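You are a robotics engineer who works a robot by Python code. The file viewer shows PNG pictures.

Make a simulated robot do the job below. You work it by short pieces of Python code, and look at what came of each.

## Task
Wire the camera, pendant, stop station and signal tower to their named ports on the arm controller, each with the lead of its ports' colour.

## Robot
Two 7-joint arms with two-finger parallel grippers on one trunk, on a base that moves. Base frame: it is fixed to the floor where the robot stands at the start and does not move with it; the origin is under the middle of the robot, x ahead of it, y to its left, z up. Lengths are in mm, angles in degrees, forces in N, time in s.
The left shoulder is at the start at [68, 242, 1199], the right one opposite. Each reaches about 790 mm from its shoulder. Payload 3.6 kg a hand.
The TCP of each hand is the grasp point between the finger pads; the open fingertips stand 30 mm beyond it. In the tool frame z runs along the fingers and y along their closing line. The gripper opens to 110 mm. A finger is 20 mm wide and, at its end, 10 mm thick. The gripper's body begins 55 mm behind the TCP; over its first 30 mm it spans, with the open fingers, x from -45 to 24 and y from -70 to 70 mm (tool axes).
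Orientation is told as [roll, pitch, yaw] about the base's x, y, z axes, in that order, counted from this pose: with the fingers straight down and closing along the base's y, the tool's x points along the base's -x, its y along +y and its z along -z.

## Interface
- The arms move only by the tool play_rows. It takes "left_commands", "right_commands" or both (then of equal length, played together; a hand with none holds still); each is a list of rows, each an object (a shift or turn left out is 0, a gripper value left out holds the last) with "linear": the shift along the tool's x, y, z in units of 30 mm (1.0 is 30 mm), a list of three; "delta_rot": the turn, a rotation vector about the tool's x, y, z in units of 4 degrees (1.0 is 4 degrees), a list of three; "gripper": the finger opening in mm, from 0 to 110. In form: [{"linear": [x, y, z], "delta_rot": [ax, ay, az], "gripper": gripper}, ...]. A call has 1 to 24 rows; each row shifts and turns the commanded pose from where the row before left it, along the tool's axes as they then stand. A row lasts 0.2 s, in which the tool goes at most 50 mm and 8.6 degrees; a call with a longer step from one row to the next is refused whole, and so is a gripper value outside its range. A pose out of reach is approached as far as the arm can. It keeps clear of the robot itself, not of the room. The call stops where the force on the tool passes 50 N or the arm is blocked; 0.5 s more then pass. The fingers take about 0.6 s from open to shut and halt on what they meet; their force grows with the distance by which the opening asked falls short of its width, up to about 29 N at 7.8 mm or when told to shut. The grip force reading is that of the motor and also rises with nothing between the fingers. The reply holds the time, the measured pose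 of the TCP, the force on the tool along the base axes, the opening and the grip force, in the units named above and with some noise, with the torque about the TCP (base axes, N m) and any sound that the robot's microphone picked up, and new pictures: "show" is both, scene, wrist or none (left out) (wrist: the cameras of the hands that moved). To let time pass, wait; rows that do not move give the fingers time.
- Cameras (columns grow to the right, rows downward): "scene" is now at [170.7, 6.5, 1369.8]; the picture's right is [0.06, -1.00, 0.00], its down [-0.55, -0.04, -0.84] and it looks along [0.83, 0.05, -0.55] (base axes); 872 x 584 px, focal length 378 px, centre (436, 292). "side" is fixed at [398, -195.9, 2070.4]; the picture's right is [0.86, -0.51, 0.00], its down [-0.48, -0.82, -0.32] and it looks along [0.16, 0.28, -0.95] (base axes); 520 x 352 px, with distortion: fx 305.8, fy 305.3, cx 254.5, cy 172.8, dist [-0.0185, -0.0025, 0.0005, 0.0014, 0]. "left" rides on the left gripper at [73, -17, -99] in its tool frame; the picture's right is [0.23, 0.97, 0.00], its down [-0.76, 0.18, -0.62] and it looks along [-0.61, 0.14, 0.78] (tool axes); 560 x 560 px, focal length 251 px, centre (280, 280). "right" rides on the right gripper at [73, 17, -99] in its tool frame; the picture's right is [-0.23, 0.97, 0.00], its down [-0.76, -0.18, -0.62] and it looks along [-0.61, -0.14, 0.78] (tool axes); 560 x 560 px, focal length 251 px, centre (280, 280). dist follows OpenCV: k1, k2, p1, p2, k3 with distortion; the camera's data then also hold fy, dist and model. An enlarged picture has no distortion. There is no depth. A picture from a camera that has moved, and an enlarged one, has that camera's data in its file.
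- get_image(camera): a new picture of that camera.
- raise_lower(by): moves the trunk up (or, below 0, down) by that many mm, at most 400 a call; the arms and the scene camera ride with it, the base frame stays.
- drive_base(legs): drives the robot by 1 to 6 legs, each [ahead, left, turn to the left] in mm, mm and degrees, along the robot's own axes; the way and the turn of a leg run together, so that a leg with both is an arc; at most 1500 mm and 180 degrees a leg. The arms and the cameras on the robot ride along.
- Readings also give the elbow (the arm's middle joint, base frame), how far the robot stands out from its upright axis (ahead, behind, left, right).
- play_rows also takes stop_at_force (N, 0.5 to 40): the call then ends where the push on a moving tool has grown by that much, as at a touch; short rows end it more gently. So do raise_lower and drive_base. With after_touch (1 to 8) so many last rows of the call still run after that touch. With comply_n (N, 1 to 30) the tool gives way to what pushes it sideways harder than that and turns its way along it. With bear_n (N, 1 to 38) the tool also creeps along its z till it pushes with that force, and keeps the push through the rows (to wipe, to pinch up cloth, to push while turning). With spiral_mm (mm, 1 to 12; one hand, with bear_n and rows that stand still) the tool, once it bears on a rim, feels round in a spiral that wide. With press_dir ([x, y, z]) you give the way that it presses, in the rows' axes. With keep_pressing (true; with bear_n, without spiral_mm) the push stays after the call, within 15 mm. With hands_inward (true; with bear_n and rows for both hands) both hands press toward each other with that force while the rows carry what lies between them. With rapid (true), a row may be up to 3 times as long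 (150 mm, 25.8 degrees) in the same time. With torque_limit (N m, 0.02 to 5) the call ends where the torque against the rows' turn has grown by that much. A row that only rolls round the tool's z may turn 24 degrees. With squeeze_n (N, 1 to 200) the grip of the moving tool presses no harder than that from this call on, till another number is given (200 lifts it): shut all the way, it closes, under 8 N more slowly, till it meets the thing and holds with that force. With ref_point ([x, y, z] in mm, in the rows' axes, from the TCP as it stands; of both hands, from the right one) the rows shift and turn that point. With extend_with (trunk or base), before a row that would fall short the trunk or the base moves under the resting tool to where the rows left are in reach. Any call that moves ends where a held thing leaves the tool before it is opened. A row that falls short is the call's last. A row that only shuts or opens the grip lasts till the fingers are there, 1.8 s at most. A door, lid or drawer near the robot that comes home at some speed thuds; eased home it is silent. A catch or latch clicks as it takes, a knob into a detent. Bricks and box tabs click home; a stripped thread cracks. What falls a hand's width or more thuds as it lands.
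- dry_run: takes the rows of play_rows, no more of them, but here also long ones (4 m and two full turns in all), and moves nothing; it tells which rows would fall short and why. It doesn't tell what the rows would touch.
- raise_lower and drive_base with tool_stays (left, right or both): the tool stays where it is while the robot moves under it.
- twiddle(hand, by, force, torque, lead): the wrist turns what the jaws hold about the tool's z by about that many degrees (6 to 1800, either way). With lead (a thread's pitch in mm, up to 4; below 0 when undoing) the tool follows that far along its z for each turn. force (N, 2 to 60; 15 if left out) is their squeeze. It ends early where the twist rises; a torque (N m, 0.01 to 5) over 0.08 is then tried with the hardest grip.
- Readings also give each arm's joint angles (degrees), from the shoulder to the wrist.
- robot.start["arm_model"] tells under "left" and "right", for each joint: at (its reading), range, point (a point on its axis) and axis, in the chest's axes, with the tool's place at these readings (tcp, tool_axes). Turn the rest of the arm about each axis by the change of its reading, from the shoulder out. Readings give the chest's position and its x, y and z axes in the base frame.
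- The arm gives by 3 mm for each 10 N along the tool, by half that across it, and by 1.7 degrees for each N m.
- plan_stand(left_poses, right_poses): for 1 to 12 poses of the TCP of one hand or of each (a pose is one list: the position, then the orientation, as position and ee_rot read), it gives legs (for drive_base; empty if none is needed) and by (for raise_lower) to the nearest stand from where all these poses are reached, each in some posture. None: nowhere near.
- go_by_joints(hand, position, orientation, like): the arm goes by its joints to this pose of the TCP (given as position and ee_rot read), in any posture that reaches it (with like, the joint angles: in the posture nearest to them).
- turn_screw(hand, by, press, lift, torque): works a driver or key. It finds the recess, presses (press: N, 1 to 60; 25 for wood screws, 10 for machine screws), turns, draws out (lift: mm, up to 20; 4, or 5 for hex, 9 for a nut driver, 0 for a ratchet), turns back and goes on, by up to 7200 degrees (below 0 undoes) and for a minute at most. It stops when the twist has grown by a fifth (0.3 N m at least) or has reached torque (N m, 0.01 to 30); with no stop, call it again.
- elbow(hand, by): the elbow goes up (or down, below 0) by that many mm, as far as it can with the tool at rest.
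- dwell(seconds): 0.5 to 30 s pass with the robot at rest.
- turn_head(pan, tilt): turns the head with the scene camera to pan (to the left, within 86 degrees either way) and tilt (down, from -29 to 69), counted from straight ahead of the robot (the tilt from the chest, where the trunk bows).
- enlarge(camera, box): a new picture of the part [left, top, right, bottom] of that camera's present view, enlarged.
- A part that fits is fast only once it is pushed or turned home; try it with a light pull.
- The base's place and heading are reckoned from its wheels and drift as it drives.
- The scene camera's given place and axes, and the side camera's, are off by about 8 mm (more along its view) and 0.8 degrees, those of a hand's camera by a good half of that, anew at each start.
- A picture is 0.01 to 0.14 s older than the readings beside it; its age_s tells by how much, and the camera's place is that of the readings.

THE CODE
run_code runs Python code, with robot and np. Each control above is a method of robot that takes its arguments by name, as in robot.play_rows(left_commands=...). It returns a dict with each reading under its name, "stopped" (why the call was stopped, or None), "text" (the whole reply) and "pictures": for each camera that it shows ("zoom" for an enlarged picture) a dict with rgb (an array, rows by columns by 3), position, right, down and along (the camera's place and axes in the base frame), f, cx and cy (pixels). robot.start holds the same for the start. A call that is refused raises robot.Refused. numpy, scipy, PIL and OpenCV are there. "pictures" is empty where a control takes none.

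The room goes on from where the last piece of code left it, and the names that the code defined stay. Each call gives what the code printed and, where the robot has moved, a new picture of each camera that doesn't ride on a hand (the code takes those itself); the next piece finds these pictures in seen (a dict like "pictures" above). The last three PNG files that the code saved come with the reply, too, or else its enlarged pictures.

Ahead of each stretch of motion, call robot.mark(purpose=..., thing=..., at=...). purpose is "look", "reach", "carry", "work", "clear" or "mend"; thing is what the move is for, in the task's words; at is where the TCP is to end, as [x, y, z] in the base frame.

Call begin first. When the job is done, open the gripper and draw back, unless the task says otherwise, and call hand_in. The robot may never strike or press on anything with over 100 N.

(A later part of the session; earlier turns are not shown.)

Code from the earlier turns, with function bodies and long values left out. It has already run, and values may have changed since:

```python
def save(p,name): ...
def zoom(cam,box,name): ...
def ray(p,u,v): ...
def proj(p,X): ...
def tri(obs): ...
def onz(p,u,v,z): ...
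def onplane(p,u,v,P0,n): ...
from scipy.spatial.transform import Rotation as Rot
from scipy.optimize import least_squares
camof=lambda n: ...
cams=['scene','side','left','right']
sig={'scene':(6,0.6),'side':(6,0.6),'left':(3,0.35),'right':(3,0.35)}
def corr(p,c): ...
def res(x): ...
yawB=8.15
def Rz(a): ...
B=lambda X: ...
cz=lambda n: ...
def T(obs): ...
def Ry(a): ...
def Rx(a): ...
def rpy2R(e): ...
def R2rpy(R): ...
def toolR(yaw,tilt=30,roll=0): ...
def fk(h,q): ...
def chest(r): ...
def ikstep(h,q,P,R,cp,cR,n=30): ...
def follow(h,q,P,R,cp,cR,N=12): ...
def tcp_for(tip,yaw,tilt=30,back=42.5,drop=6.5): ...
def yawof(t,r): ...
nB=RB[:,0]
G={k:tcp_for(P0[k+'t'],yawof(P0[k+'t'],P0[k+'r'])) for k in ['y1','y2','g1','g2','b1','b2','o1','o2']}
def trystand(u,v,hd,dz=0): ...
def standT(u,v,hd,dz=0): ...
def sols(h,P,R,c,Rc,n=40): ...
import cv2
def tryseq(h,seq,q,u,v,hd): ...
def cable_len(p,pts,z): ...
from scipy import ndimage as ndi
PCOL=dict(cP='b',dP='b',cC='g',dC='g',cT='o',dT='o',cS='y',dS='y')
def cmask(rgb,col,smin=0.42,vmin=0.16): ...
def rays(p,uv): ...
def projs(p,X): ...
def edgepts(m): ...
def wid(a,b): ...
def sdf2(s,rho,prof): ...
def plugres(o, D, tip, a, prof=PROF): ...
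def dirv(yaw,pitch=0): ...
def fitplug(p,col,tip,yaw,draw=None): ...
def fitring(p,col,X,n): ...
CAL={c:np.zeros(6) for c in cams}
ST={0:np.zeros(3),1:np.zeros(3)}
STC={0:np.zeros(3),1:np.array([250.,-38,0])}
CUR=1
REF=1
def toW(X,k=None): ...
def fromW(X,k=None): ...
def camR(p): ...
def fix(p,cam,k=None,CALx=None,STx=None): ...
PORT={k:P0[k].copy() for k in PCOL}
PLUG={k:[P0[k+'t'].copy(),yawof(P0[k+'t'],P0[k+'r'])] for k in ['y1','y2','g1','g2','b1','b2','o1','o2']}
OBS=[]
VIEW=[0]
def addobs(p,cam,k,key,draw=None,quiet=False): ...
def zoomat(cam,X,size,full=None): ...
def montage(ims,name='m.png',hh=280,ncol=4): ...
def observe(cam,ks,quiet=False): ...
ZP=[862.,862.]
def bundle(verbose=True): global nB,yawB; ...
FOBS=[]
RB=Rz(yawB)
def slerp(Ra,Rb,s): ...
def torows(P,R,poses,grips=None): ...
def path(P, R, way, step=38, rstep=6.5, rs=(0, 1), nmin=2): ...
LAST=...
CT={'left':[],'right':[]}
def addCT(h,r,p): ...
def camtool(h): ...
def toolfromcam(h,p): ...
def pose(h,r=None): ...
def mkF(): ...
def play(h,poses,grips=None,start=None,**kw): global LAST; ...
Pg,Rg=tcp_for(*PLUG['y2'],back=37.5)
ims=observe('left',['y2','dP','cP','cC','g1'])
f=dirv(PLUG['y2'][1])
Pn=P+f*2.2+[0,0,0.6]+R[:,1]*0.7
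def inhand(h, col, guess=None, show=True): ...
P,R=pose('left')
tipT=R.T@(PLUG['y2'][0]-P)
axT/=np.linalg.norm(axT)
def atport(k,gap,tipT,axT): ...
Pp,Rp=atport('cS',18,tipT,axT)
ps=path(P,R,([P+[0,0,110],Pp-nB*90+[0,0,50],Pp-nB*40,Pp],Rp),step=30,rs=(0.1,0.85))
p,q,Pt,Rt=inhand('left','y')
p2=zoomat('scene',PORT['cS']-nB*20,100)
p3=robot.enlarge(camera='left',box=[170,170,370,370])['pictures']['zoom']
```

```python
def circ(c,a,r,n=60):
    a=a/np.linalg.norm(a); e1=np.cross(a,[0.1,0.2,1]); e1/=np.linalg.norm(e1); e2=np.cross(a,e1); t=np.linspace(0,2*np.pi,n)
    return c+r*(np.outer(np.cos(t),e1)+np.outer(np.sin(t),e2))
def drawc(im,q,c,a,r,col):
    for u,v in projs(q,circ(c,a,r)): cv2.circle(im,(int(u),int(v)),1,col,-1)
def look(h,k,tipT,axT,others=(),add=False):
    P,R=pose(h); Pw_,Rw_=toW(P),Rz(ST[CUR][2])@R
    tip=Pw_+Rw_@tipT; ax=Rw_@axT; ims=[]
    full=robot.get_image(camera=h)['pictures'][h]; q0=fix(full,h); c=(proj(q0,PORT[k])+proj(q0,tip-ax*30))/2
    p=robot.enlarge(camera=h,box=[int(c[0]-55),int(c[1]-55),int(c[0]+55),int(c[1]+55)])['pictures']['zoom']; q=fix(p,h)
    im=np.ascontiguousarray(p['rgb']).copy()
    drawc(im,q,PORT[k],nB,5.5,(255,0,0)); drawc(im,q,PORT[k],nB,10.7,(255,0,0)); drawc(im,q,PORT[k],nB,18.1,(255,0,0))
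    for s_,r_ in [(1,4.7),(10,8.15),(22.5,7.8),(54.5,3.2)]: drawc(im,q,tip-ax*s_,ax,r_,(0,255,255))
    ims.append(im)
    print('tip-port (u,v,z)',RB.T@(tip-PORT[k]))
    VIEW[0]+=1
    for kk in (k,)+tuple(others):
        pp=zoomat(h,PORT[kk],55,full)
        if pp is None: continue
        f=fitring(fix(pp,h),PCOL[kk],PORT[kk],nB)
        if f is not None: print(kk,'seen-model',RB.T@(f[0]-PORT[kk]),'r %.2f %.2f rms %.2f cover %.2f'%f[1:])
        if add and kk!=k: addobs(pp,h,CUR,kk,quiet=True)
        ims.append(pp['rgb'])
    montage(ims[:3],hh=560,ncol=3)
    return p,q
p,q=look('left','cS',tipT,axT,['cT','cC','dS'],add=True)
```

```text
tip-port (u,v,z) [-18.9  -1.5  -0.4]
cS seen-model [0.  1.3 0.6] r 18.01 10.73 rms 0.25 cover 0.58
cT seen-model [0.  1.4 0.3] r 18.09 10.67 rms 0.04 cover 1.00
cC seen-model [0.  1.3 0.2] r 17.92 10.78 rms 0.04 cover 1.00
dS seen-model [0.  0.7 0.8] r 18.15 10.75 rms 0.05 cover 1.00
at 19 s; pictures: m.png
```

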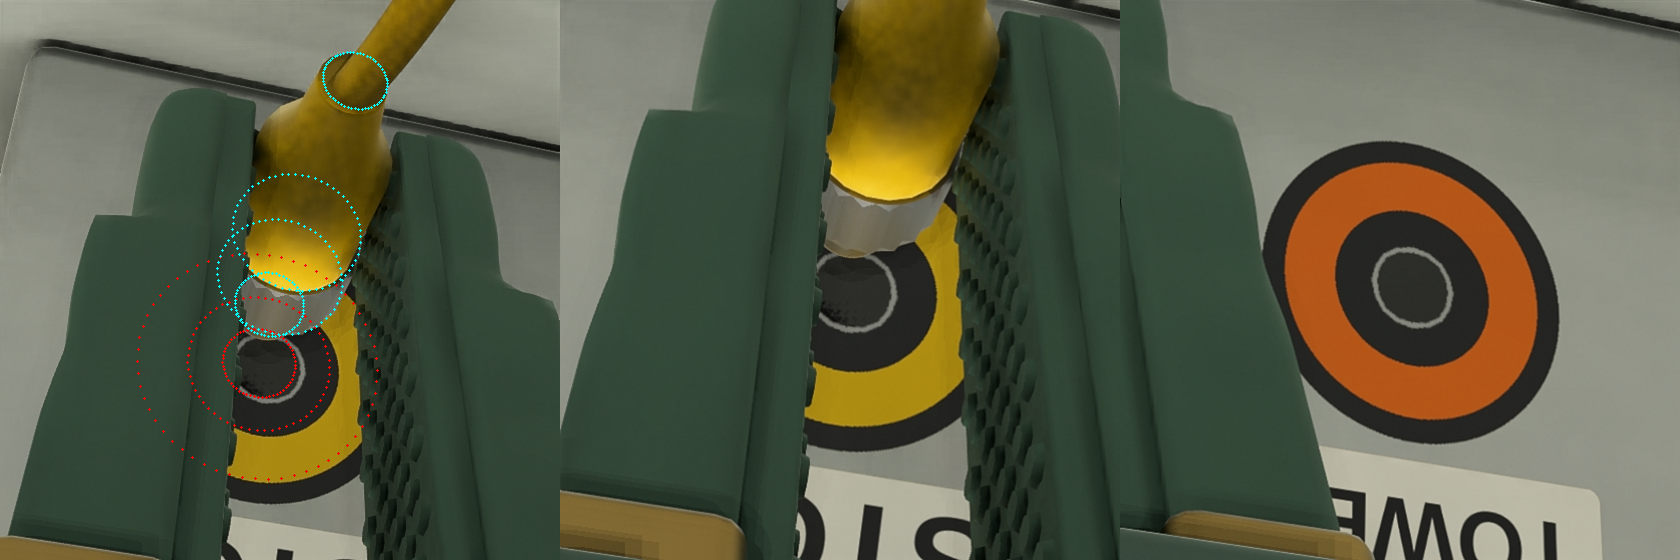

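```python
vB=RB[:,1]; zB=np.array([0,0,1.])
P,R=pose('left'); Rp=atport('cS',0,tipT,axT)[1]; tip0=P+R@tipT
off=vB*2.8+zB*0.9
ps=[(tip0+off*min(1,d/10)+nB*d-Rp@tipT,Rp) for d in (5,10,15,18,21,23,25,27,28.5)]
robot.mark(purpose='work',thing='yellow plug into the controller STOP port',at=[float(a) for a in ps[-1][0]])
r=play('left',ps,stop_at_force=8)
print(RB.T@np.array(r['left_force']),r['left_moment'])
p,q=look('left','cS',tipT,axT,['cT','cC','dS'])
```

```text
left t 21.6 at [870.6 159.5 922.8] [0.2, -30.0, 8.3] err [-4.3 -2.1 -1.4] 0.1 deg F [-0.5, -1.6, 1.3] grip 14.4 28.5 stopped stopped in row 9 (left hand): the force on the tool changed by as much as was asked; the commanded pose now lies on the row's line, as far along as the tool got
  q [87.7, 20.3, -94.9, 74.6, 77.0, -75.5, 85.0] elbow [ 605.9  244.7 1145.4]
   ["stopped in row 9 (left hand): the force on the tool changed by as much as was asked; the commanded pose now lies on the row's line, as far along as the tool got"]
[-0.7 -1.5  1.3] [-0.03, -0.03, -0.02]
tip-port (u,v,z) [ 5.  -0.1 -1. ]
cS seen-model [-0.  -0.5 -0.9] r 17.97 10.76 rms 0.34 cover 0.58
cT seen-model [-0.  -0.4 -1.2] r 18.05 10.73 rms 0.04 cover 1.00
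cC seen-model [-0.  -0.5 -1.3] r 17.92 10.81 rms 0.04 cover 1.00
at 22 s; pictures: scene, side, m.png
```

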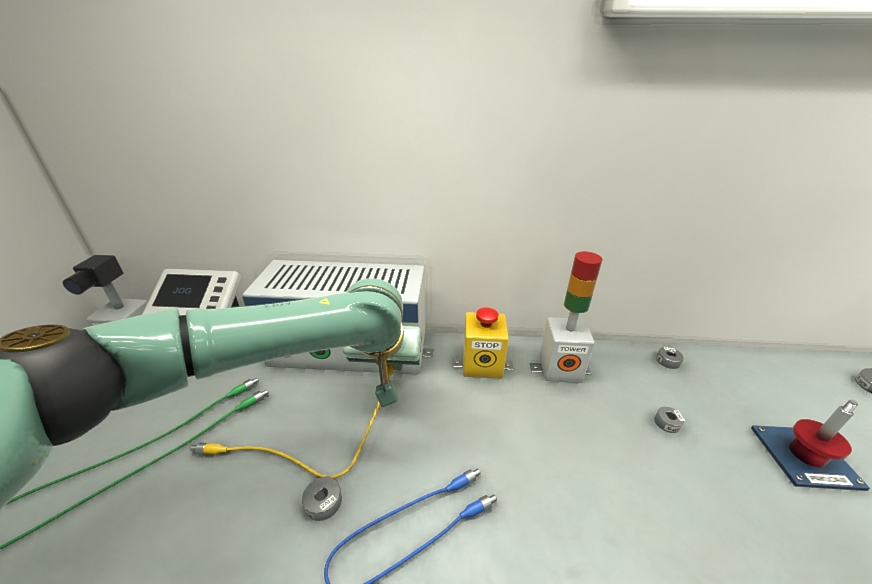

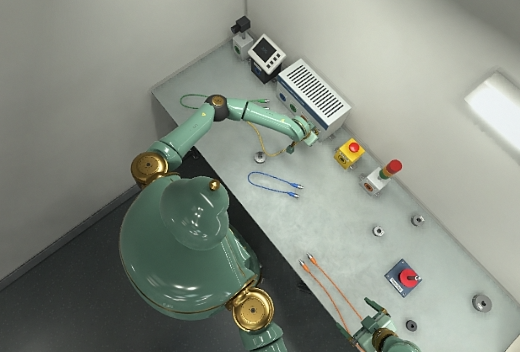

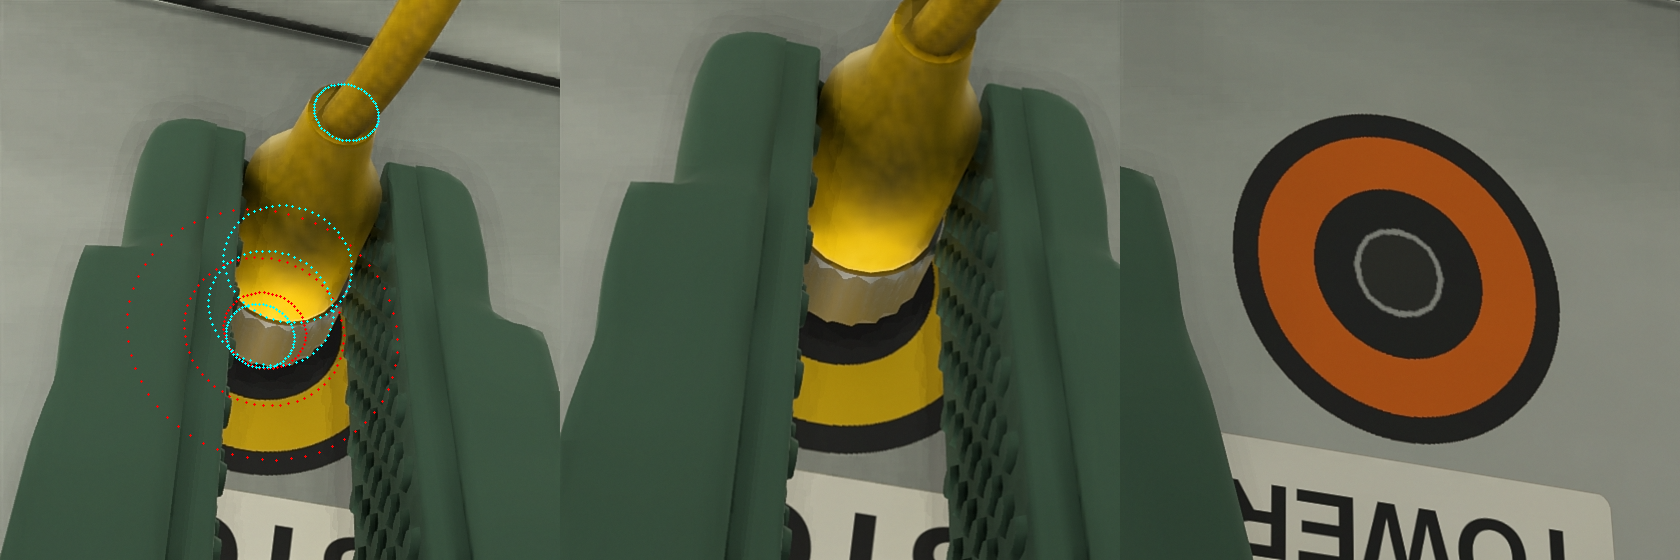

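```python
def ringpts(p,q,k,dX=np.zeros(3)):
    f=fitring(q,PCOL[k],PORT[k],nB)
    if f is None or f[3]>0.45 or f[4]<0.3: return None
    m=ndi.binary_opening(cmask(p['rgb'],PCOL[k],smin=0.45,vmin=0.2),iterations=1); D=rays(q,edgepts(m)); o=q['position']
    Q=o+D*(((f[0]-o)@nB)/(D@nB))[:,None]-f[0]; d=np.linalg.norm(Q,axis=1)
    oo=abs(d-f[1])<0.35; ii=abs(d-f[2])<0.35
    return D[oo][::3],D[ii][::3],o
def rel(h,ks,quiet=False):
    # shift of the hand camera against the rings that it sees (true = read + shift)
    full=robot.get_image(camera=h)['pictures'][h]; S=[]
    for k in ks:
        p=zoomat(h,PORT[k],55,full)
        if p is None: continue
        rp=ringpts(p,fix(p,h),k)
        if rp is not None and len(rp[0])+len(rp[1])>40: S.append((k,)+rp)
    if not S: return None
    def f(x):
        r=[x[:3]/np.array([1.5,1.5,1.5])*0.3]
        for j,(k,Do,Di,o) in enumerate(S):
            o=o+x[:3]
            for D,rad in ((Do,RSUM[0]+x[3+j]),(Di,RSUM[1]-x[3+j])):
                if len(D): r.append((np.linalg.norm(o+D*(((PORT[k]-o)@nB)/(D@nB))[:,None]-PORT[k],axis=1)-rad)/0.15/np.sqrt(len(D))*2)
        return np.concatenate(r+[x[3:]/0.1])
    s=least_squares(f,np.zeros(3+len(S)),loss='soft_l1')
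    if not quiet: print('rings',[a[0] for a in S],'shift (u,v,z)',RB.T@s.x[:3],'cost %.2f'%s.cost)
    return s.x[:3]
RSUM=(18.0,10.78)
def tipnow(h,ks):
    d=rel(h,ks); P,R=pose(h); t=toW(P+R@tipT)+(d if d is not None else 0); e=RB.T@(t-PORT[ks[0]]); print('tip against',ks[0],'(in, left, up)',e); return e
tipnow('left',['cS','cT','cC'])
P,R=pose('left')
r=play('left',[(P,R)]*7,bear_n=18,press_dir=[float(a) for a in axT])
print(RB.T@np.array(r['left_force']),r['left_moment'])
tipnow('left',['cS','cT','cC'])
p,q=look('left','cS',tipT,axT,['cT'])
```

```text
rings ['cT', 'cC'] shift (u,v,z) [-0.1  0.3  1.3] cost 2.64
tip against cS (in, left, up) [4.9 0.2 0.3]
left t 23.4 at [875.7 159.9 924.1] [0.1, -29.6, 8.1] err [5.2 0.5 1.3] 0.6 deg F [-11.9, -3.3, 0.4] grip 14.4 28.8 stopped None
  q [87.6, 19.3, -94.3, 71.8, 78.2, -74.9, 82.3] elbow [ 606.3  242.2 1145. ]
   ['heard: snap']
[-12.3  -1.5   0.4] [-0.05, 0.23, -0.07]
rings ['cT', 'cC'] shift (u,v,z) [-0.1  0.7  0.5] cost 1.25
tip against cS (in, left, up) [9.8 0.1 0.4]
tip-port (u,v,z) [ 9.9 -0.7 -0.1]
cS seen-model [-0.  -1.1 -8.1] r 18.50 10.61 rms 0.49 cover 0.54
cT seen-model [-0.  -0.8 -0.4] r 18.08 10.74 rms 0.04 cover 1.00
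at 23 s; pictures: scene, side, m.png
```

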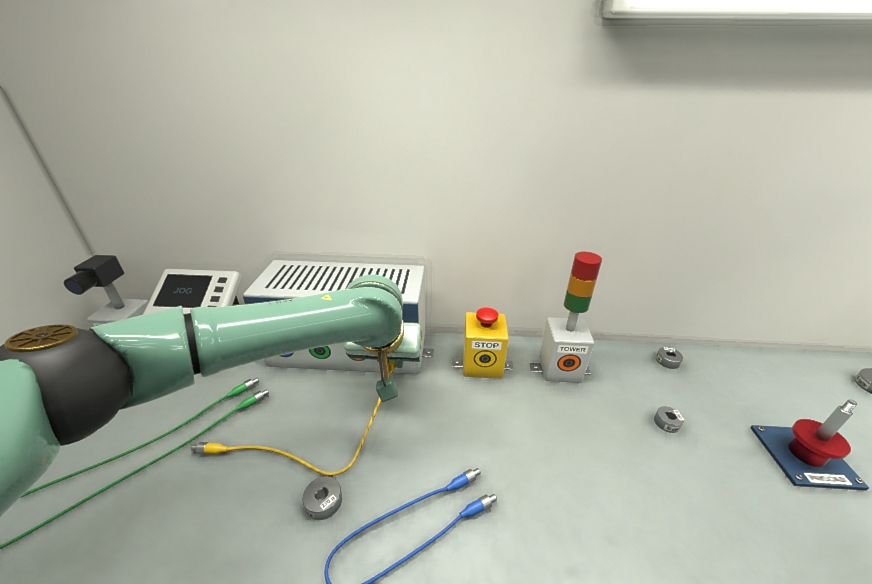

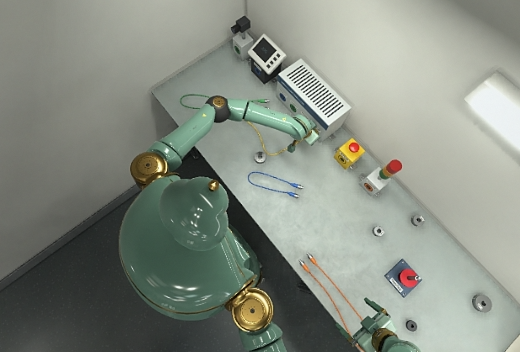

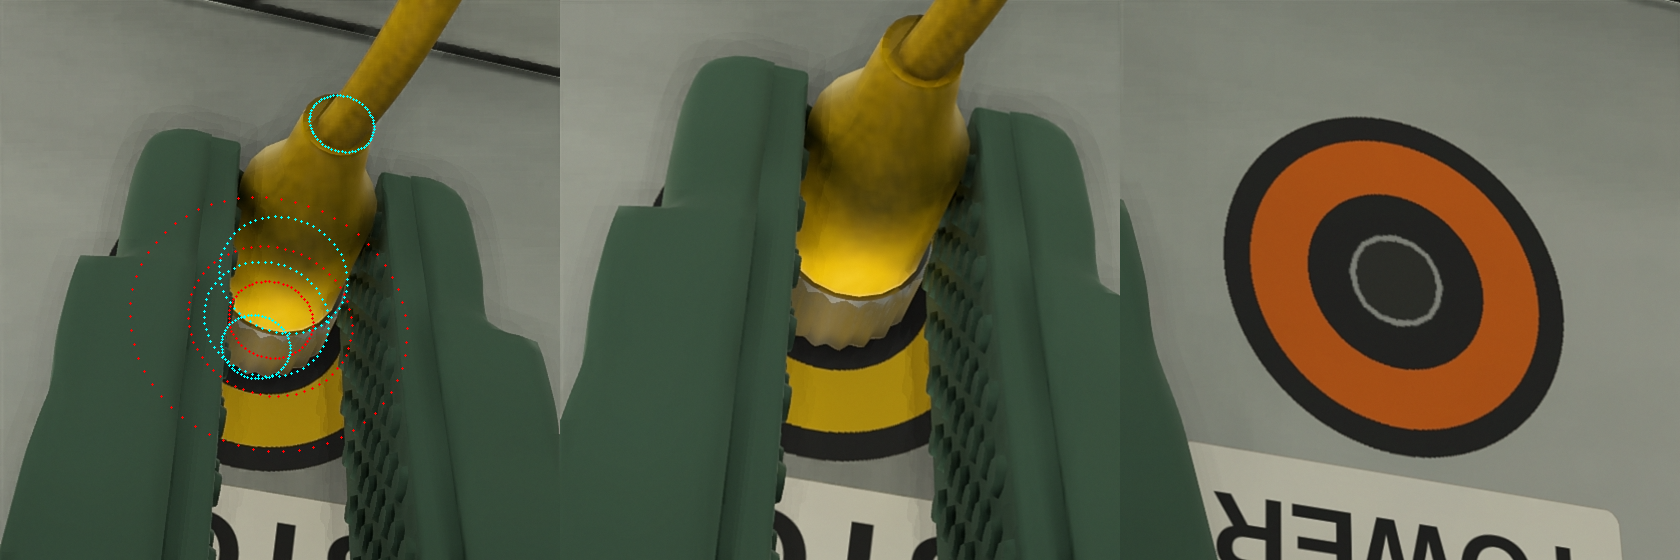

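```python
P,R=pose('left'); n_=R@axT
r=play('left',[(P-n_*1.5,R)]+[(P-n_*2.8,R)]*3)
print(RB.T@np.array(r['left_force']),r['left_moment'])
tipnow('left',['cS','cT','cC'])
p=zoom('scene',[170,410,260,470],'t')
```

```text
left t 24.3 at [875.2 161.5 923.4] [0.0, -29.8, 8.1] err [ 2.3  2.  -0.7] 0.3 deg F [-5.4, -3.9, 0.3] grip 14.4 29.2 stopped None
  q [87.5, 19.6, -94.3, 72.5, 77.6, -74.9, 82.9] elbow [ 605.4  240.6 1144.3]
[-5.9 -3.1  0.3] [-0.1, 0.11, -0.13]
rings ['cT', 'cC'] shift (u,v,z) [ 0.3 -0.9  1. ] cost 2.04
tip against cS (in, left, up) [10.1  0.1  0.4]
at 24 s; pictures: scene, side, t.png
```

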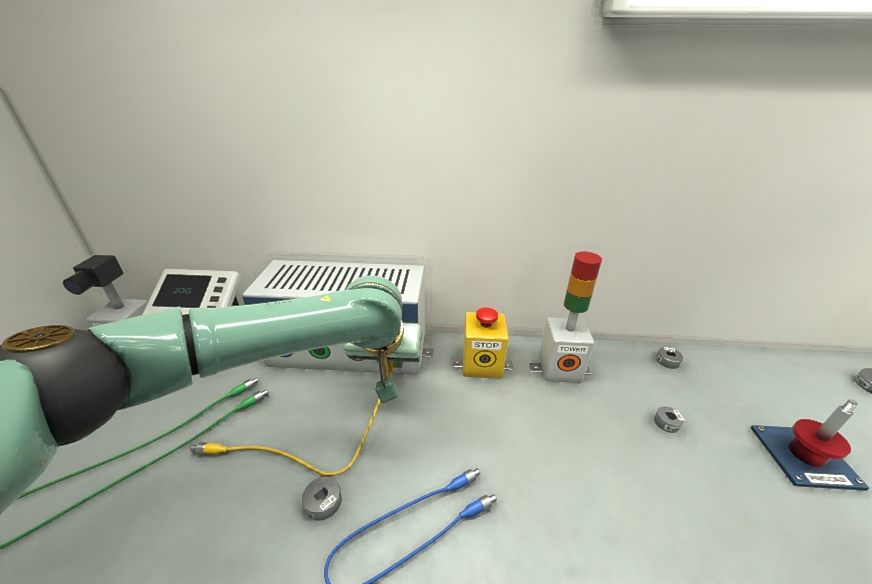

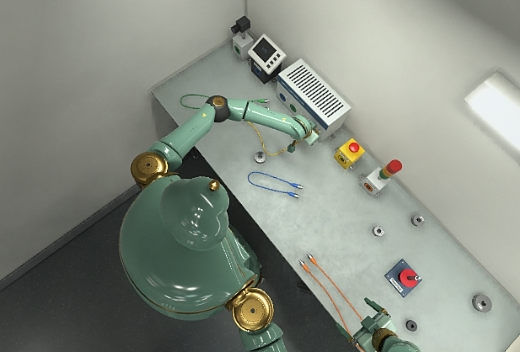

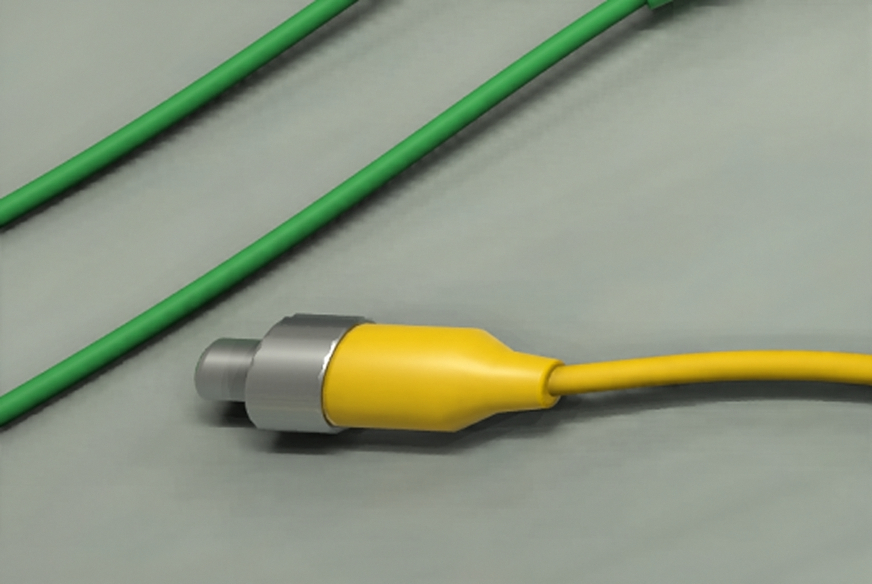

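```python
P,R=pose('left'); n_=R@axT
r=play('left',[(P-n_*0.6*i,R) for i in range(1,9)],stop_at_force=8)
print(RB.T@np.array(r['left_force']),r['left_moment'])
tipnow('left',['cS','cT','cC'])
def newplug(key,cam,uv_tip,uv_rear,p=None):
    q=fix(p or robot.get_image(camera=cam)['pictures'][cam],cam); z=np.mean(ZP)
    t,r_=onz(q,*uv_tip,z),onz(q,*uv_rear,z); PLUG[key]=[t,yawof(t,r_)]
    pz=zoomat(cam,(t+r_)/2,80); dr=[]; f=fitplug(fix(pz,cam),key[0],*PLUG[key],draw=dr); print(key,t,f)
    if f is not None: PLUG[key]=[f[0],f[1]]
    return dr
dr=newplug('y3','scene',(192,448),(226,449)); montage(dr,hh=400)
c,Rc=chest(LAST); Pg,Rg=tcp_for(*PLUG['y3'],back=37.5)
print(sols('left',Pg,Rg,c,Rc,20).round(0))
```

```text
left t 26.1 at [875.7 161.1 923.4] [-0.1, -30.1, 8.2] err [ 5.2  0.3 -0. ] 0.4 deg F [5.7, -3.7, -1.8] grip 14.4 29.4 stopped None
  q [87.5, 20.1, -94.3, 73.5, 76.9, -74.9, 83.6] elbow [ 605.6  247.7 1142.2]
[ 5.1 -4.5 -1.8] [-0.09, -0.07, -0.17]
rings ['cT', 'cC'] shift (u,v,z) [ 0.  -0.3  0.6] cost 2.02
tip against cS (in, left, up) [10.3  0.2  0.3]
y3 [687.9 419.9 858.4] (array([687.3, 420.4, 858.4]), np.float64(99.1510953983859), np.float64(0.24207248017130317), np.int64(417))
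[[ 114.   29. -147.   92. -115.   79.  -52.  584.  302. 1253.]
 [ 107.   36. -134.   92. -128.   91.  -58.  573.  330. 1222.]
 [  90.   44. -107.   92. -152.  112.  -73.  550.  360. 1158.]
 [  82.   45.  -95.   92. -162.  120.  -80.  540.  364. 1131.]
 [  82.   45.  -95.   92. -162.  120.  -80.  540.  364. 1131.]
 [  61.   42.  -63.   92.  164.  143. -107.  515.  353. 1058.]
 [  61.   42.  -63.   92.  164.  143. -107.  515.  353. 1058.]
 [  35.    8.   -6.   92.   84.  163. -172.  477.  204.  937.]
 [  35.    7.   -6.   92.   83.  163. -172.  477.  201.  937.]]
at 26 s; pictures: scene, side, m.png
```

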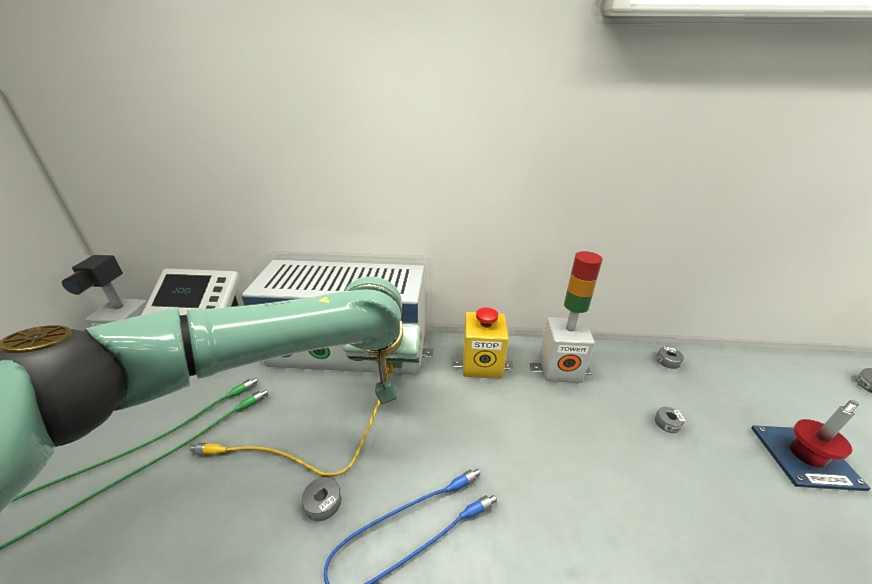

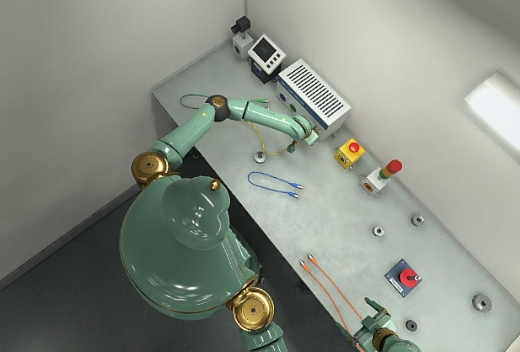

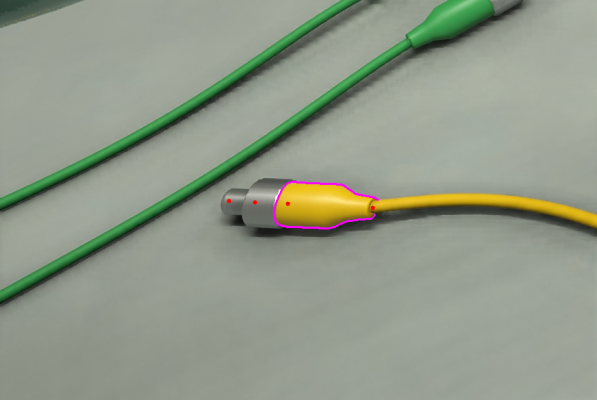

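```python
c,Rc=chest(LAST); sh=vB*175
G['y3']=tcp_for(*PLUG['y3'],back=37.5); G['dS']=atport('dS',0,tipT,axT)
q=LAST['right_joint angles']
for k in ['y3','dS']:
    q,e,el=follow('right',q,*G[k],c+sh,Rc); print(k,q.round(0),e,B(el[-1]))
Pw=RB@np.array([820,340,1110.])-sh; Rw=toolR(-33)
q,e,el=follow('left',LAST['left_joint angles'],Pw,Rw,c,Rc); print(q.round(0),e,B(el[-1]+sh))
P,R=pose('left')
ps=[(P,R)]*2+path(P,R,([P-R[:,2]*90,Pw+[-30,-40,-30],Pw],Rw),step=32,rs=(0.25,1))
print(robot.dry_run(left_commands=torows(P,R,ps))['text'])
robot.mark(purpose='clear',thing='yellow plug in the controller STOP port',at=[float(a) for a in Pw])
r=play('left',ps,[32]*len(ps))
p2=zoomat('scene',PORT['cS']-nB*20,100); save(p2,'t.png')
```

```text
y3 [ 81.  -9. -95.  54. 110. -61. -16.] 0.13808675038067691 [ 599.6  -68.1 1110. ]
dS [  98.   37. -110.   83.   81.  -60.   76.] 0.06545271436780235 [ 574.8 -309.9 1186.8]
[101.  53. -81.  94. 117. -85.  25.] 0.010881767291655537 [ 519.5  569.8 1216.3]
every row is in reach
left t 30.2 at [ 784.   283.8 1110.2] [0.0, -30.2, -33.0] err [-2.5 -0.7  0.2] 0.2 deg F [-0.2, 0.6, -0.1] grip 32.4 0.0 stopped None
  q [99.3, 53.0, -78.4, 95.2, 116.6, -86.2, 26.0] elbow [ 519.2  398.9 1212.4]
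at 30 s; pictures: scene, side, t.png
```

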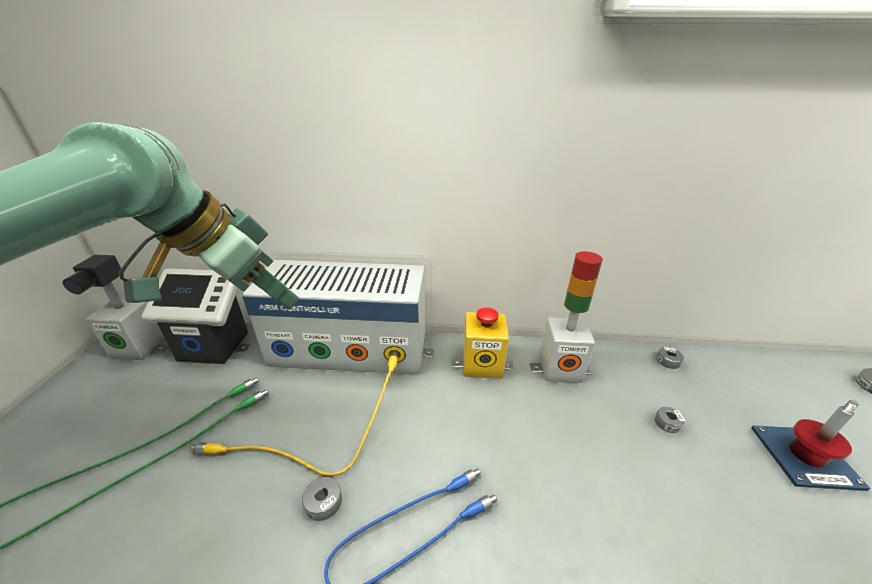

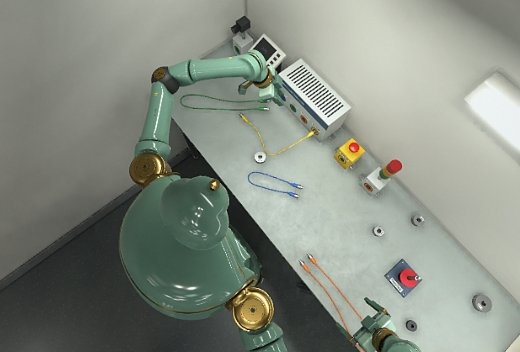

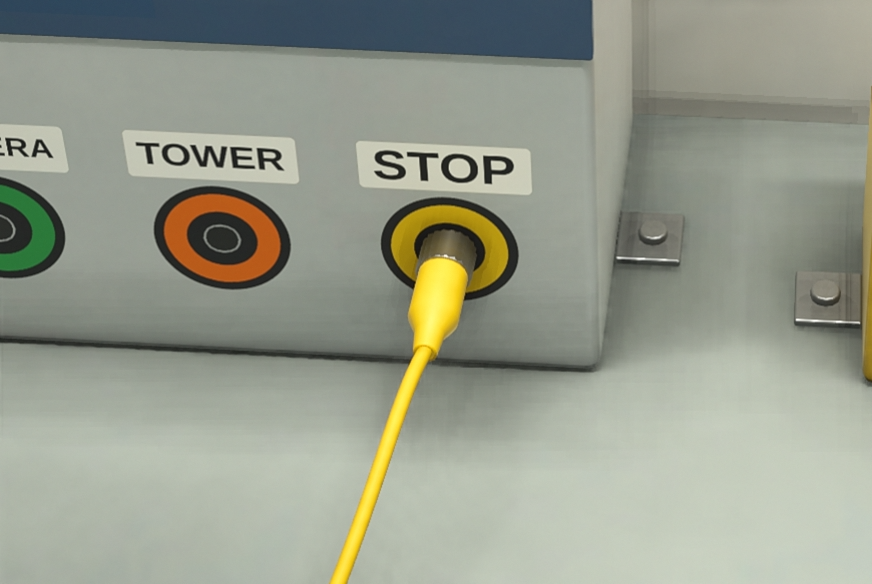

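```python
observe('left',['g1','g2','y3','cP','cC','cT'])
observe('scene',['y3','g1','g2','b1','b2','cP','cC','cT','dS','dT','dP','dC'],quiet=True)
G['y3']=tcp_for(*PLUG['y3'],back=37.5)
robot.mark(purpose='reach',thing='yellow lead, second plug',at=[float(a) for a in G['y3'][0]])
r=robot.drive_base(legs=[[0,168,0]]); LAST=r
print(r['robot x, y, heading'],r['stopped'],r['stands out'],B(r['left_elbow']))
ST[2]=np.zeros(3); STC[2]=np.r_[r['robot x, y, heading'][:2],0]; CUR=2
ims=observe('scene',['y3','g1','g2','b1','b2','cP','cC','cT','dS','dT','dP','dC'])
ims+=observe('right',['o1','o2','dS','dT','b1','b2'])
ims+=observe('left',['g1','g2','y3','cP','cC','dP'])
montage(ims,hh=180,ncol=6)
```

```text
left cP d [ 0.1 -1.   0. ] r 17.99 10.68 rms 0.07 cover 1.00
left cC d [ 0.1 -0.6 -0. ] r 17.96 10.75 rms 0.08 cover 1.00
left cT d [ 0.1 -0.6 -0.2] r 18.33 10.43 rms 0.11 cover 1.00
[226.0, 126.8, 8.7] None [612.0, 304.0, 543.0, 635.0] [ 516.8  566.1 1210.4]
scene y3 d [ 0.5 -0.3  0. ] yaw 99.1 rms 0.26 n 409
scene g1 d [-0.1 -1.4  0. ] yaw -34.0 rms 0.33 n 202
scene g2 d [1.4 1.4 0. ] yaw -31.0 rms 0.30 n 216
scene b1 d [ 0.5 -0.5  0. ] yaw -48.7 rms 0.26 n 469
scene b2 d [-0.1 -1.1  0. ] yaw -52.8 rms 0.25 n 243
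scene cP d [ 0.1 -1.   0.8] r 18.15 10.54 rms 0.09 cover 1.00
scene cC d [ 0.1 -0.6  0.7] r 18.03 10.65 rms 0.10 cover 1.00
scene cT d [ 0.1 -0.5  0.6] r 18.41 10.31 rms 0.10 cover 1.00
scene dS d [ 0.1 -0.7  0.3] r 18.39 10.38 rms 0.11 cover 1.00
scene dT d [ 0.1 -0.7  0.4] r 18.46 10.33 rms 0.13 cover 1.00
scene dP d [ 0.1 -0.9  0.9] r 18.16 10.48 rms 0.11 cover 1.00
scene dC d [ 0.2 -1.3  1. ] r 17.96 10.65 rms 0.11 cover 1.00
right o1 d [ 2.7 -0.3  0. ] yaw 95.1 rms 0.18 n 385
right o2 d [ 2.5 -0.2  0. ] yaw 95.5 rms 0.11 n 355
right dS d [ 0.5 -3.2  2.6] r 18.18 10.34 rms 0.08 cover 1.00
right b1 no (array([740.5,  -6.7, 858.4]), np.float64(-48.59762195619095), np.float64(0.7345478765440507), np.int64(141))
right b2 no (array([707.3, -33.8, 858.4]), np.float64(-52.35046184390086), np.float64(0.6998355976617147), np.int64(79))
left g1 d [ 0.4 -2.9  0. ] yaw -34.4 rms 0.23 n 331
left g2 d [ 0.6 -2.4  0. ] yaw -34.8 rms 0.19 n 327
left cP d [ 0.2 -1.6  1. ] r 18.09 10.65 rms 0.10 cover 1.00
left cC d [ 0.2 -1.3  0.9] r 18.02 10.72 rms 0.12 cover 1.00
left dP d [ 0.3 -1.9  1.2] r 17.93 10.65 rms 0.08 cover 1.00
at 32 s; pictures: scene, side, m.png
```

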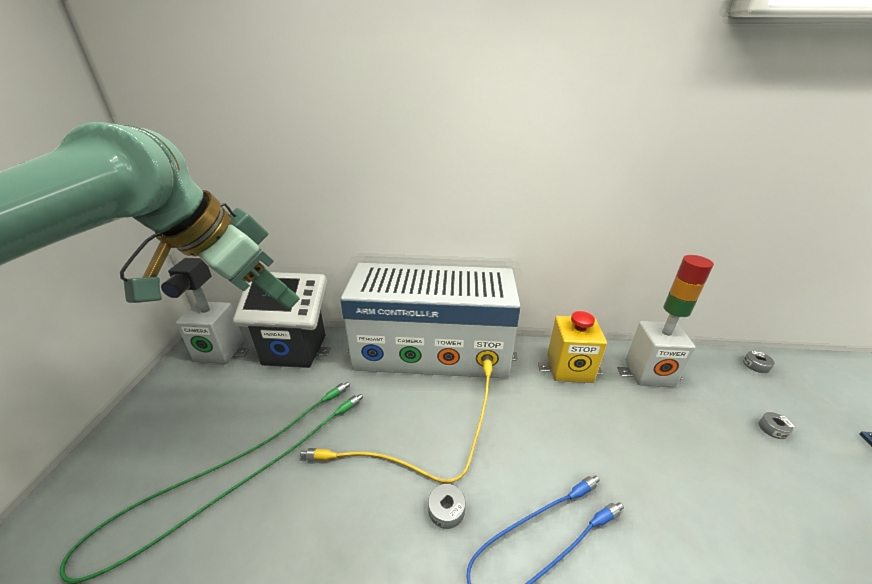

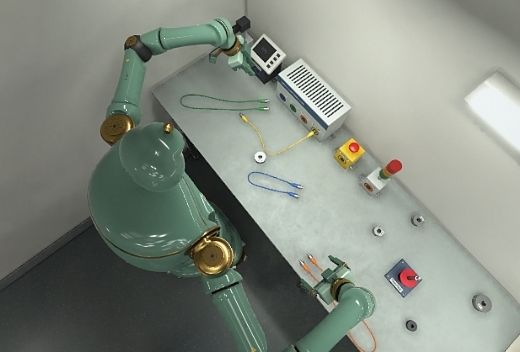

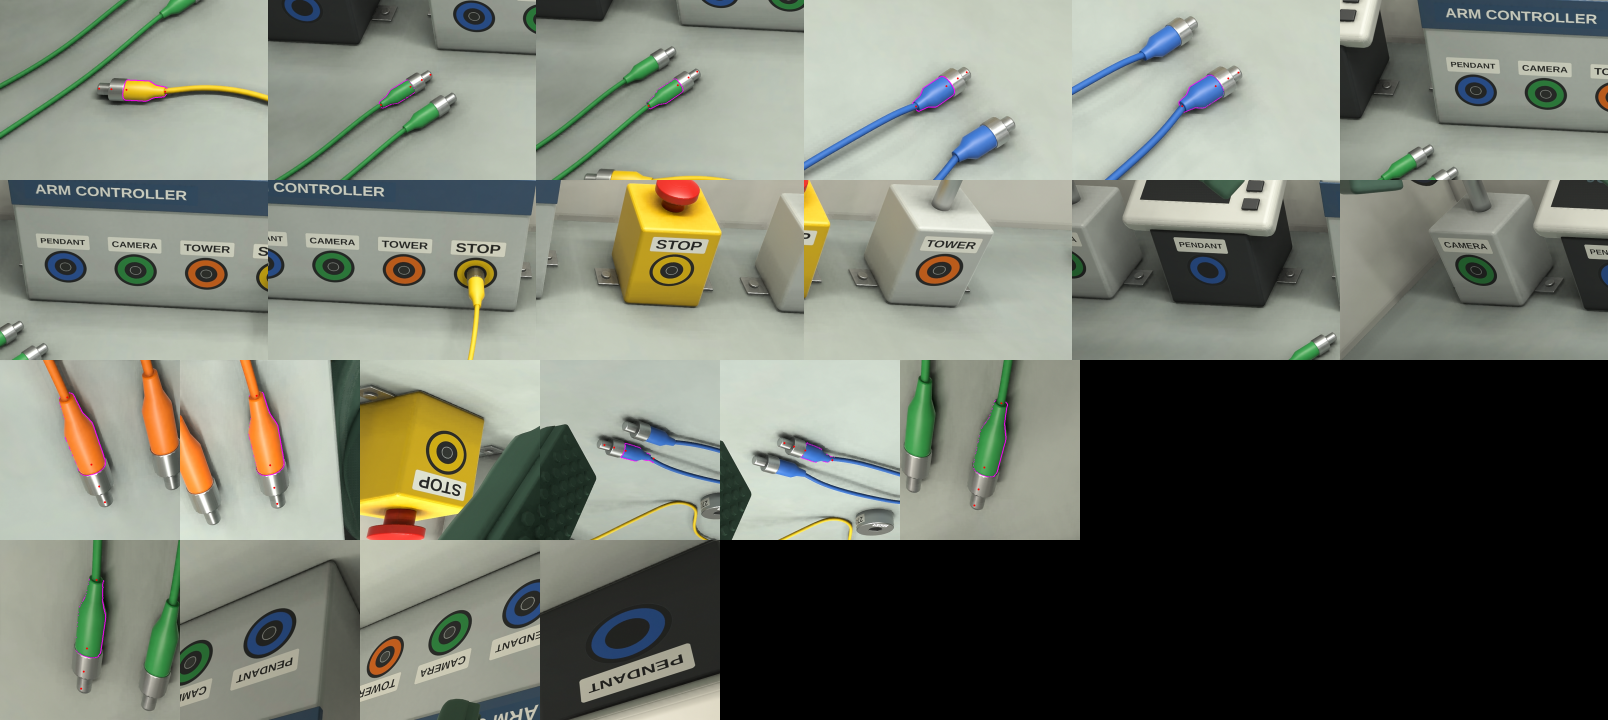

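```python
import time
REF=2
def bundle(verbose=True):
    global nB,yawB,RB,vB
    pk=list(PORT); gk=sorted({o['key'] for o in OBS if o['key'] in PLUG}); sk=[k for k in ST if k!=REF]
    vs=sorted({(o['cam'],o['view']) for o in OBS}); vi=np.array([vs.index((o['cam'],o['view'])) for o in OBS]); nv=len(vs)
    x0=np.r_[np.concatenate([CAL[c] for c in cams]),np.concatenate([ST[k] for k in sk]),np.concatenate([PORT[k] for k in pk]),np.concatenate([np.r_[PLUG[k][0][:2],PLUG[k][1]] for k in gk]),ZP,yawB,PORT['cC']@nB,PORT['cC'][2],np.zeros(6*nv)]
    def un(x):
        i=24; C={c:x[6*j:6*j+6] for j,c in enumerate(cams)}
        S={k:x[i+3*j:i+3*j+3] for j,k in enumerate(sk)}; S[REF]=np.zeros(3); i+=3*len(sk)
        Pp={k:x[i+3*j:i+3*j+3] for j,k in enumerate(pk)}; i+=3*len(pk)
        Pg={k:x[i+3*j:i+3*j+3] for j,k in enumerate(gk)}; i+=3*len(gk)
        return C,S,Pp,Pg,x[i:i+2],x[i+2],x[i+3],x[i+4]
    N=len(OBS); pos=np.array([o['p']['position'] for o in OBS]); M=np.array([o['p']['M'] for o in OBS])
    dc=np.array([[(o['uv'][0]-o['p']['cx'])/o['p']['f'],(o['uv'][1]-o['p']['cy'])/o['p']['f'],1] for o in OBS]); dc/=np.linalg.norm(dc,axis=1)[:,None]
    e1=np.cross(dc,[0,1.,0]); e1/=np.linalg.norm(e1,axis=1)[:,None]; e2=np.cross(dc,e1)
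    ci=np.array([cams.index(o['cam']) for o in OBS]); allk=list(ST); si=np.array([allk.index(o['st']) if o['cam']!='side' else allk.index(REF) for o in OBS])
    w=np.array([o['w']*(0.5 if o['s'] is not None else 1)*(0.5 if o['s'] is not None and o['key'][0]=='g' else 1) for o in OBS])
    cen=np.array([STC[k] for k in allk])[si]
    def f(x,full=False):
        C,S,Pp,Pg,zp,yb,ub,zb=un(x); V=x[-6*nv:].reshape(nv,6)
        Cm=np.array([C[c] for c in cams]); Rc=Rot.from_rotvec(np.radians(Cm[:,3:])).as_matrix(); Rv=Rot.from_rotvec(np.radians(V[:,3:])).as_matrix()
        Sm=np.array([S[k] for k in allk]); Rs=Rot.from_euler('z',Sm[:,2:3],degrees=True).as_matrix()
        o=pos+np.einsum('nij,nj->ni',M,Cm[ci,:3])+V[vi,:3]; o=np.einsum('nij,nj->ni',Rs[si],o-cen)+cen+np.c_[Sm[si,:2],np.zeros(N)]
        Mw=Rs[si]@Rv[vi]@M@Rc[ci]; pt={}
        for k,g in Pg.items():
            d=dirv(g[2]); pt[k,22]=np.r_[g[:2]-22*d[:2],zp[0]]; pt[k,44]=np.r_[g[:2]-44*d[:2],zp[1]]
        X=np.array([Pp[ob['key']] if ob['s'] is None else pt[ob['key'],ob['s']] for ob in OBS])
        d=np.einsum('nji,nj->ni',Mw,X-o); L=np.linalg.norm(d,axis=1); sg=np.hypot(0.1,0.0003*L)/w
        ee=np.c_[(d*e1).sum(1),(d*e2).sum(1)]
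        if full: return ee
        r=[(ee/sg[:,None]).ravel(),(V/[.8,.8,.8,.06,.06,.06]).ravel()]
        for c in cams: r+=[C[c][:3]/(np.array([1,1,2.])*sig[c][0]),C[c][3:]/sig[c][1]]
        for k in sk: r.append(S[k]/[5,5,0.5])
        n=dirv(yb)
        for k in pk: r.append([(Pp[k][2]-zb)/0.2,(Pp[k]@n-ub)/(0.2 if k[0]=='c' else 1.0)])
        r.append([(zp[0]-zp[1])/0.3])
        for fo in FOBS:
            c=C[fo['cam']]; Mc=fo['M']@Rot.from_rotvec(np.radians(c[3:])).as_matrix(); dd=Mc.T@(fo['X']-fo['pos']-fo['M']@c[:3])
            r.append((dd[:2]-fo['xy']*dd[2])/fo['sg'])
        return np.concatenate(r)
    s=least_squares(f,x0,loss='soft_l1',x_scale='jac',max_nfev=25)
    C,S,Pp,Pg,zp,yb,ub,zb=un(s.x)
    CAL.update({c:C[c].copy() for c in cams}); ST.update({k:S[k].copy() for k in sk}); PORT.update({k:v.copy() for k,v in Pp.items()}); ZP[:]=zp; yawB=yb; nB=dirv(yb); RB=Rz(yb); vB=RB[:,1]
    for k,g in Pg.items(): PLUG[k]=[np.r_[g[:2],zp.mean()],g[2]]
    sd=np.sqrt(np.diag(np.linalg.pinv(s.jac.T@s.jac))); sC,sS,sP,sG,szp,*_=un(sd); ee=np.linalg.norm(f(s.x,True),axis=1)
    print('cost %.1f N %d'%(s.cost,N),'zplug',zp,szp,'yawB %.2f'%yb)
    if verbose:
        with np.printoptions(precision=2):
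            for c in cams: print(c,C[c],'+-',sC[c],'rms %.2f'%np.sqrt(np.mean(ee[ci==cams.index(c)]**2)))
            print({k:ST[k] for k in sk})
            for v,V in zip(vs,s.x[-6*nv:].reshape(nv,6)): print(v,V)
        for k in pk: print(k,B(PORT[k]),sP[k])
    return ee
t0=time.time(); ee=bundle(); print(time.time()-t0)
Pg,Rg=tcp_for(*PLUG['y3'],back=37.5); P,R=pose('right')
ps=path(P,R,([P+[90,200,0],Pg+[0,0,90]-Rg[:,2]*60,Pg+[0,0,25]-Rg[:,2]*20],Rg))
print(len(ps),Pg,robot.dry_run(right_commands=torows(P,R,ps))['text'])
```

```text
cost 22.1 N 171 zplug [858. 858.] [0.6 0.6] yawB 8.16
scene [ 1.44 -2.76  0.03  0.3   0.63 -0.15] +- [0.99 1.3  0.87 0.1  0.09 0.06] rms 0.20
side [ 0.86  1.6   8.   -0.35  0.14  0.03] +- [5.53 5.88 3.86 0.28 0.26 0.2 ] rms 0.18
left [ 1.35  0.83  0.02 -0.03 -0.07  0.38] +- [0.45 0.41 0.68 0.08 0.09 0.05] rms 0.22
right [-2.55 -1.17 15.27  0.44  0.45 -0.25] +- [0.45 0.44 0.68 0.09 0.08 0.07] rms 0.25
{0: array([ 1.56, -1.74,  0.02]), 1: array([ 1.26, -0.69, -0.02])}
('left', 0) [-0.05  0.22 -0.22  0.01  0.01 -0.04]
('left', 2) [ 0.82 -0.85 -0.23 -0.05 -0.03 -0.  ]
('left', 5) [-0.58  0.15  0.07  0.02 -0.01  0.02]
('left', 6) [ 0.53  0.38  0.28 -0.01  0.    0.01]
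('left', 7) [ 0.12 -0.96 -0.59  0.    0.01 -0.02]
('left', 10) [-0.58  0.15  0.06 -0.    0.01  0.01]
('left', 14) [-0.08  0.32  0.14  0.   -0.    0.01]
('right', 0) [ 0.2  -0.18  1.06  0.   -0.07  0.  ]
('right', 3) [-0.24  0.11 -0.16 -0.01  0.04 -0.  ]
('right', 4) [ 0.27  0.01  0.43  0.01 -0.04 -0.  ]
('right', 13) [-0.34  0.14 -0.59 -0.02  0.03  0.02]
('scene', 0) [-0.11 -0.08  0.13 -0.01 -0.    0.03]
('scene', 1) [-0.07  0.16 -0.05  0.01  0.01 -0.  ]
('scene', 11) [-0.12  0.28 -0.1   0.    0.01 -0.  ]
('scene', 12) [ 0.34 -0.39  0.05  0.   -0.01 -0.02]
('side', 0) [ 0.   -0.02 -0.04 -0.    0.   -0.  ]
cP [924.  243.6 899.9] [0.8 0.8 0.6]
dP [924.  418.5 899.9] [1.  0.9 0.6]
cC [924.  173.7 899.9] [0.8 0.7 0.6]
dC [924.  568.5 899.9] [1.1 1.1 0.6]
cT [924.  103.8 899.9] [0.8 0.7 0.6]
dT [ 924.1 -280.6  899.8] [0.9 0.9 0.6]
cS [924.   33.7 899.9] [0.8 0.7 0.6]
dS [ 924.1 -130.9  899.9] [0.8 0.8 0.6]
4.614982843399048
24 [695.8 376.4 882.5] every row is in reach
at 32 s; pictures: scene, side
```

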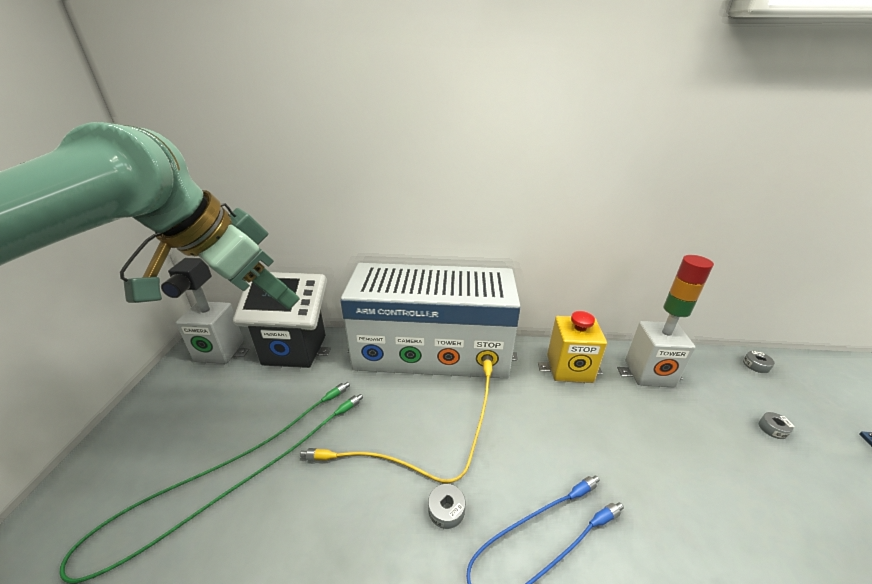

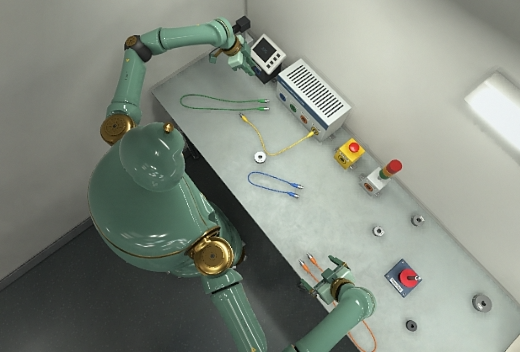

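```python
robot.mark(purpose='reach',thing='yellow lead, second plug',at=[float(a) for a in Pg])
r=play('right',ps,list(np.linspace(110,34,len(ps)+1)[1:]))
ims=observe('right',['y3','g1','g2','cC','cP','dP','dC'])
montage([robot.get_image(camera='right')['pictures']['right']['rgb']]+ims,hh=400)
```

```text
right t 37.2 at [696.  367.2 921.6] [0.1, -29.9, 99.3] err [-1.4  0.7 -3.2] 0.2 deg F [0.8, -0.3, -0.3] grip 33.8 0.0 stopped None
  q [84.9, -6.5, -92.7, 59.8, 111.1, -65.1, -10.8] elbow [ 607.2  -81.  1127.8]
right y3 d [ 0.9 -0.2  0. ] yaw 98.6 rms 0.21 n 227
right g1 d [0.9 0.2 0. ] yaw -32.0 rms 0.26 n 229
right g2 d [ 0.3 -0.6  0. ] yaw -33.5 rms 0.26 n 178
right dP d [ 0.2 -1.6  0.1] r 17.90 10.61 rms 0.07 cover 1.00
right dC no None
at 37 s; pictures: scene, side, m.png
```

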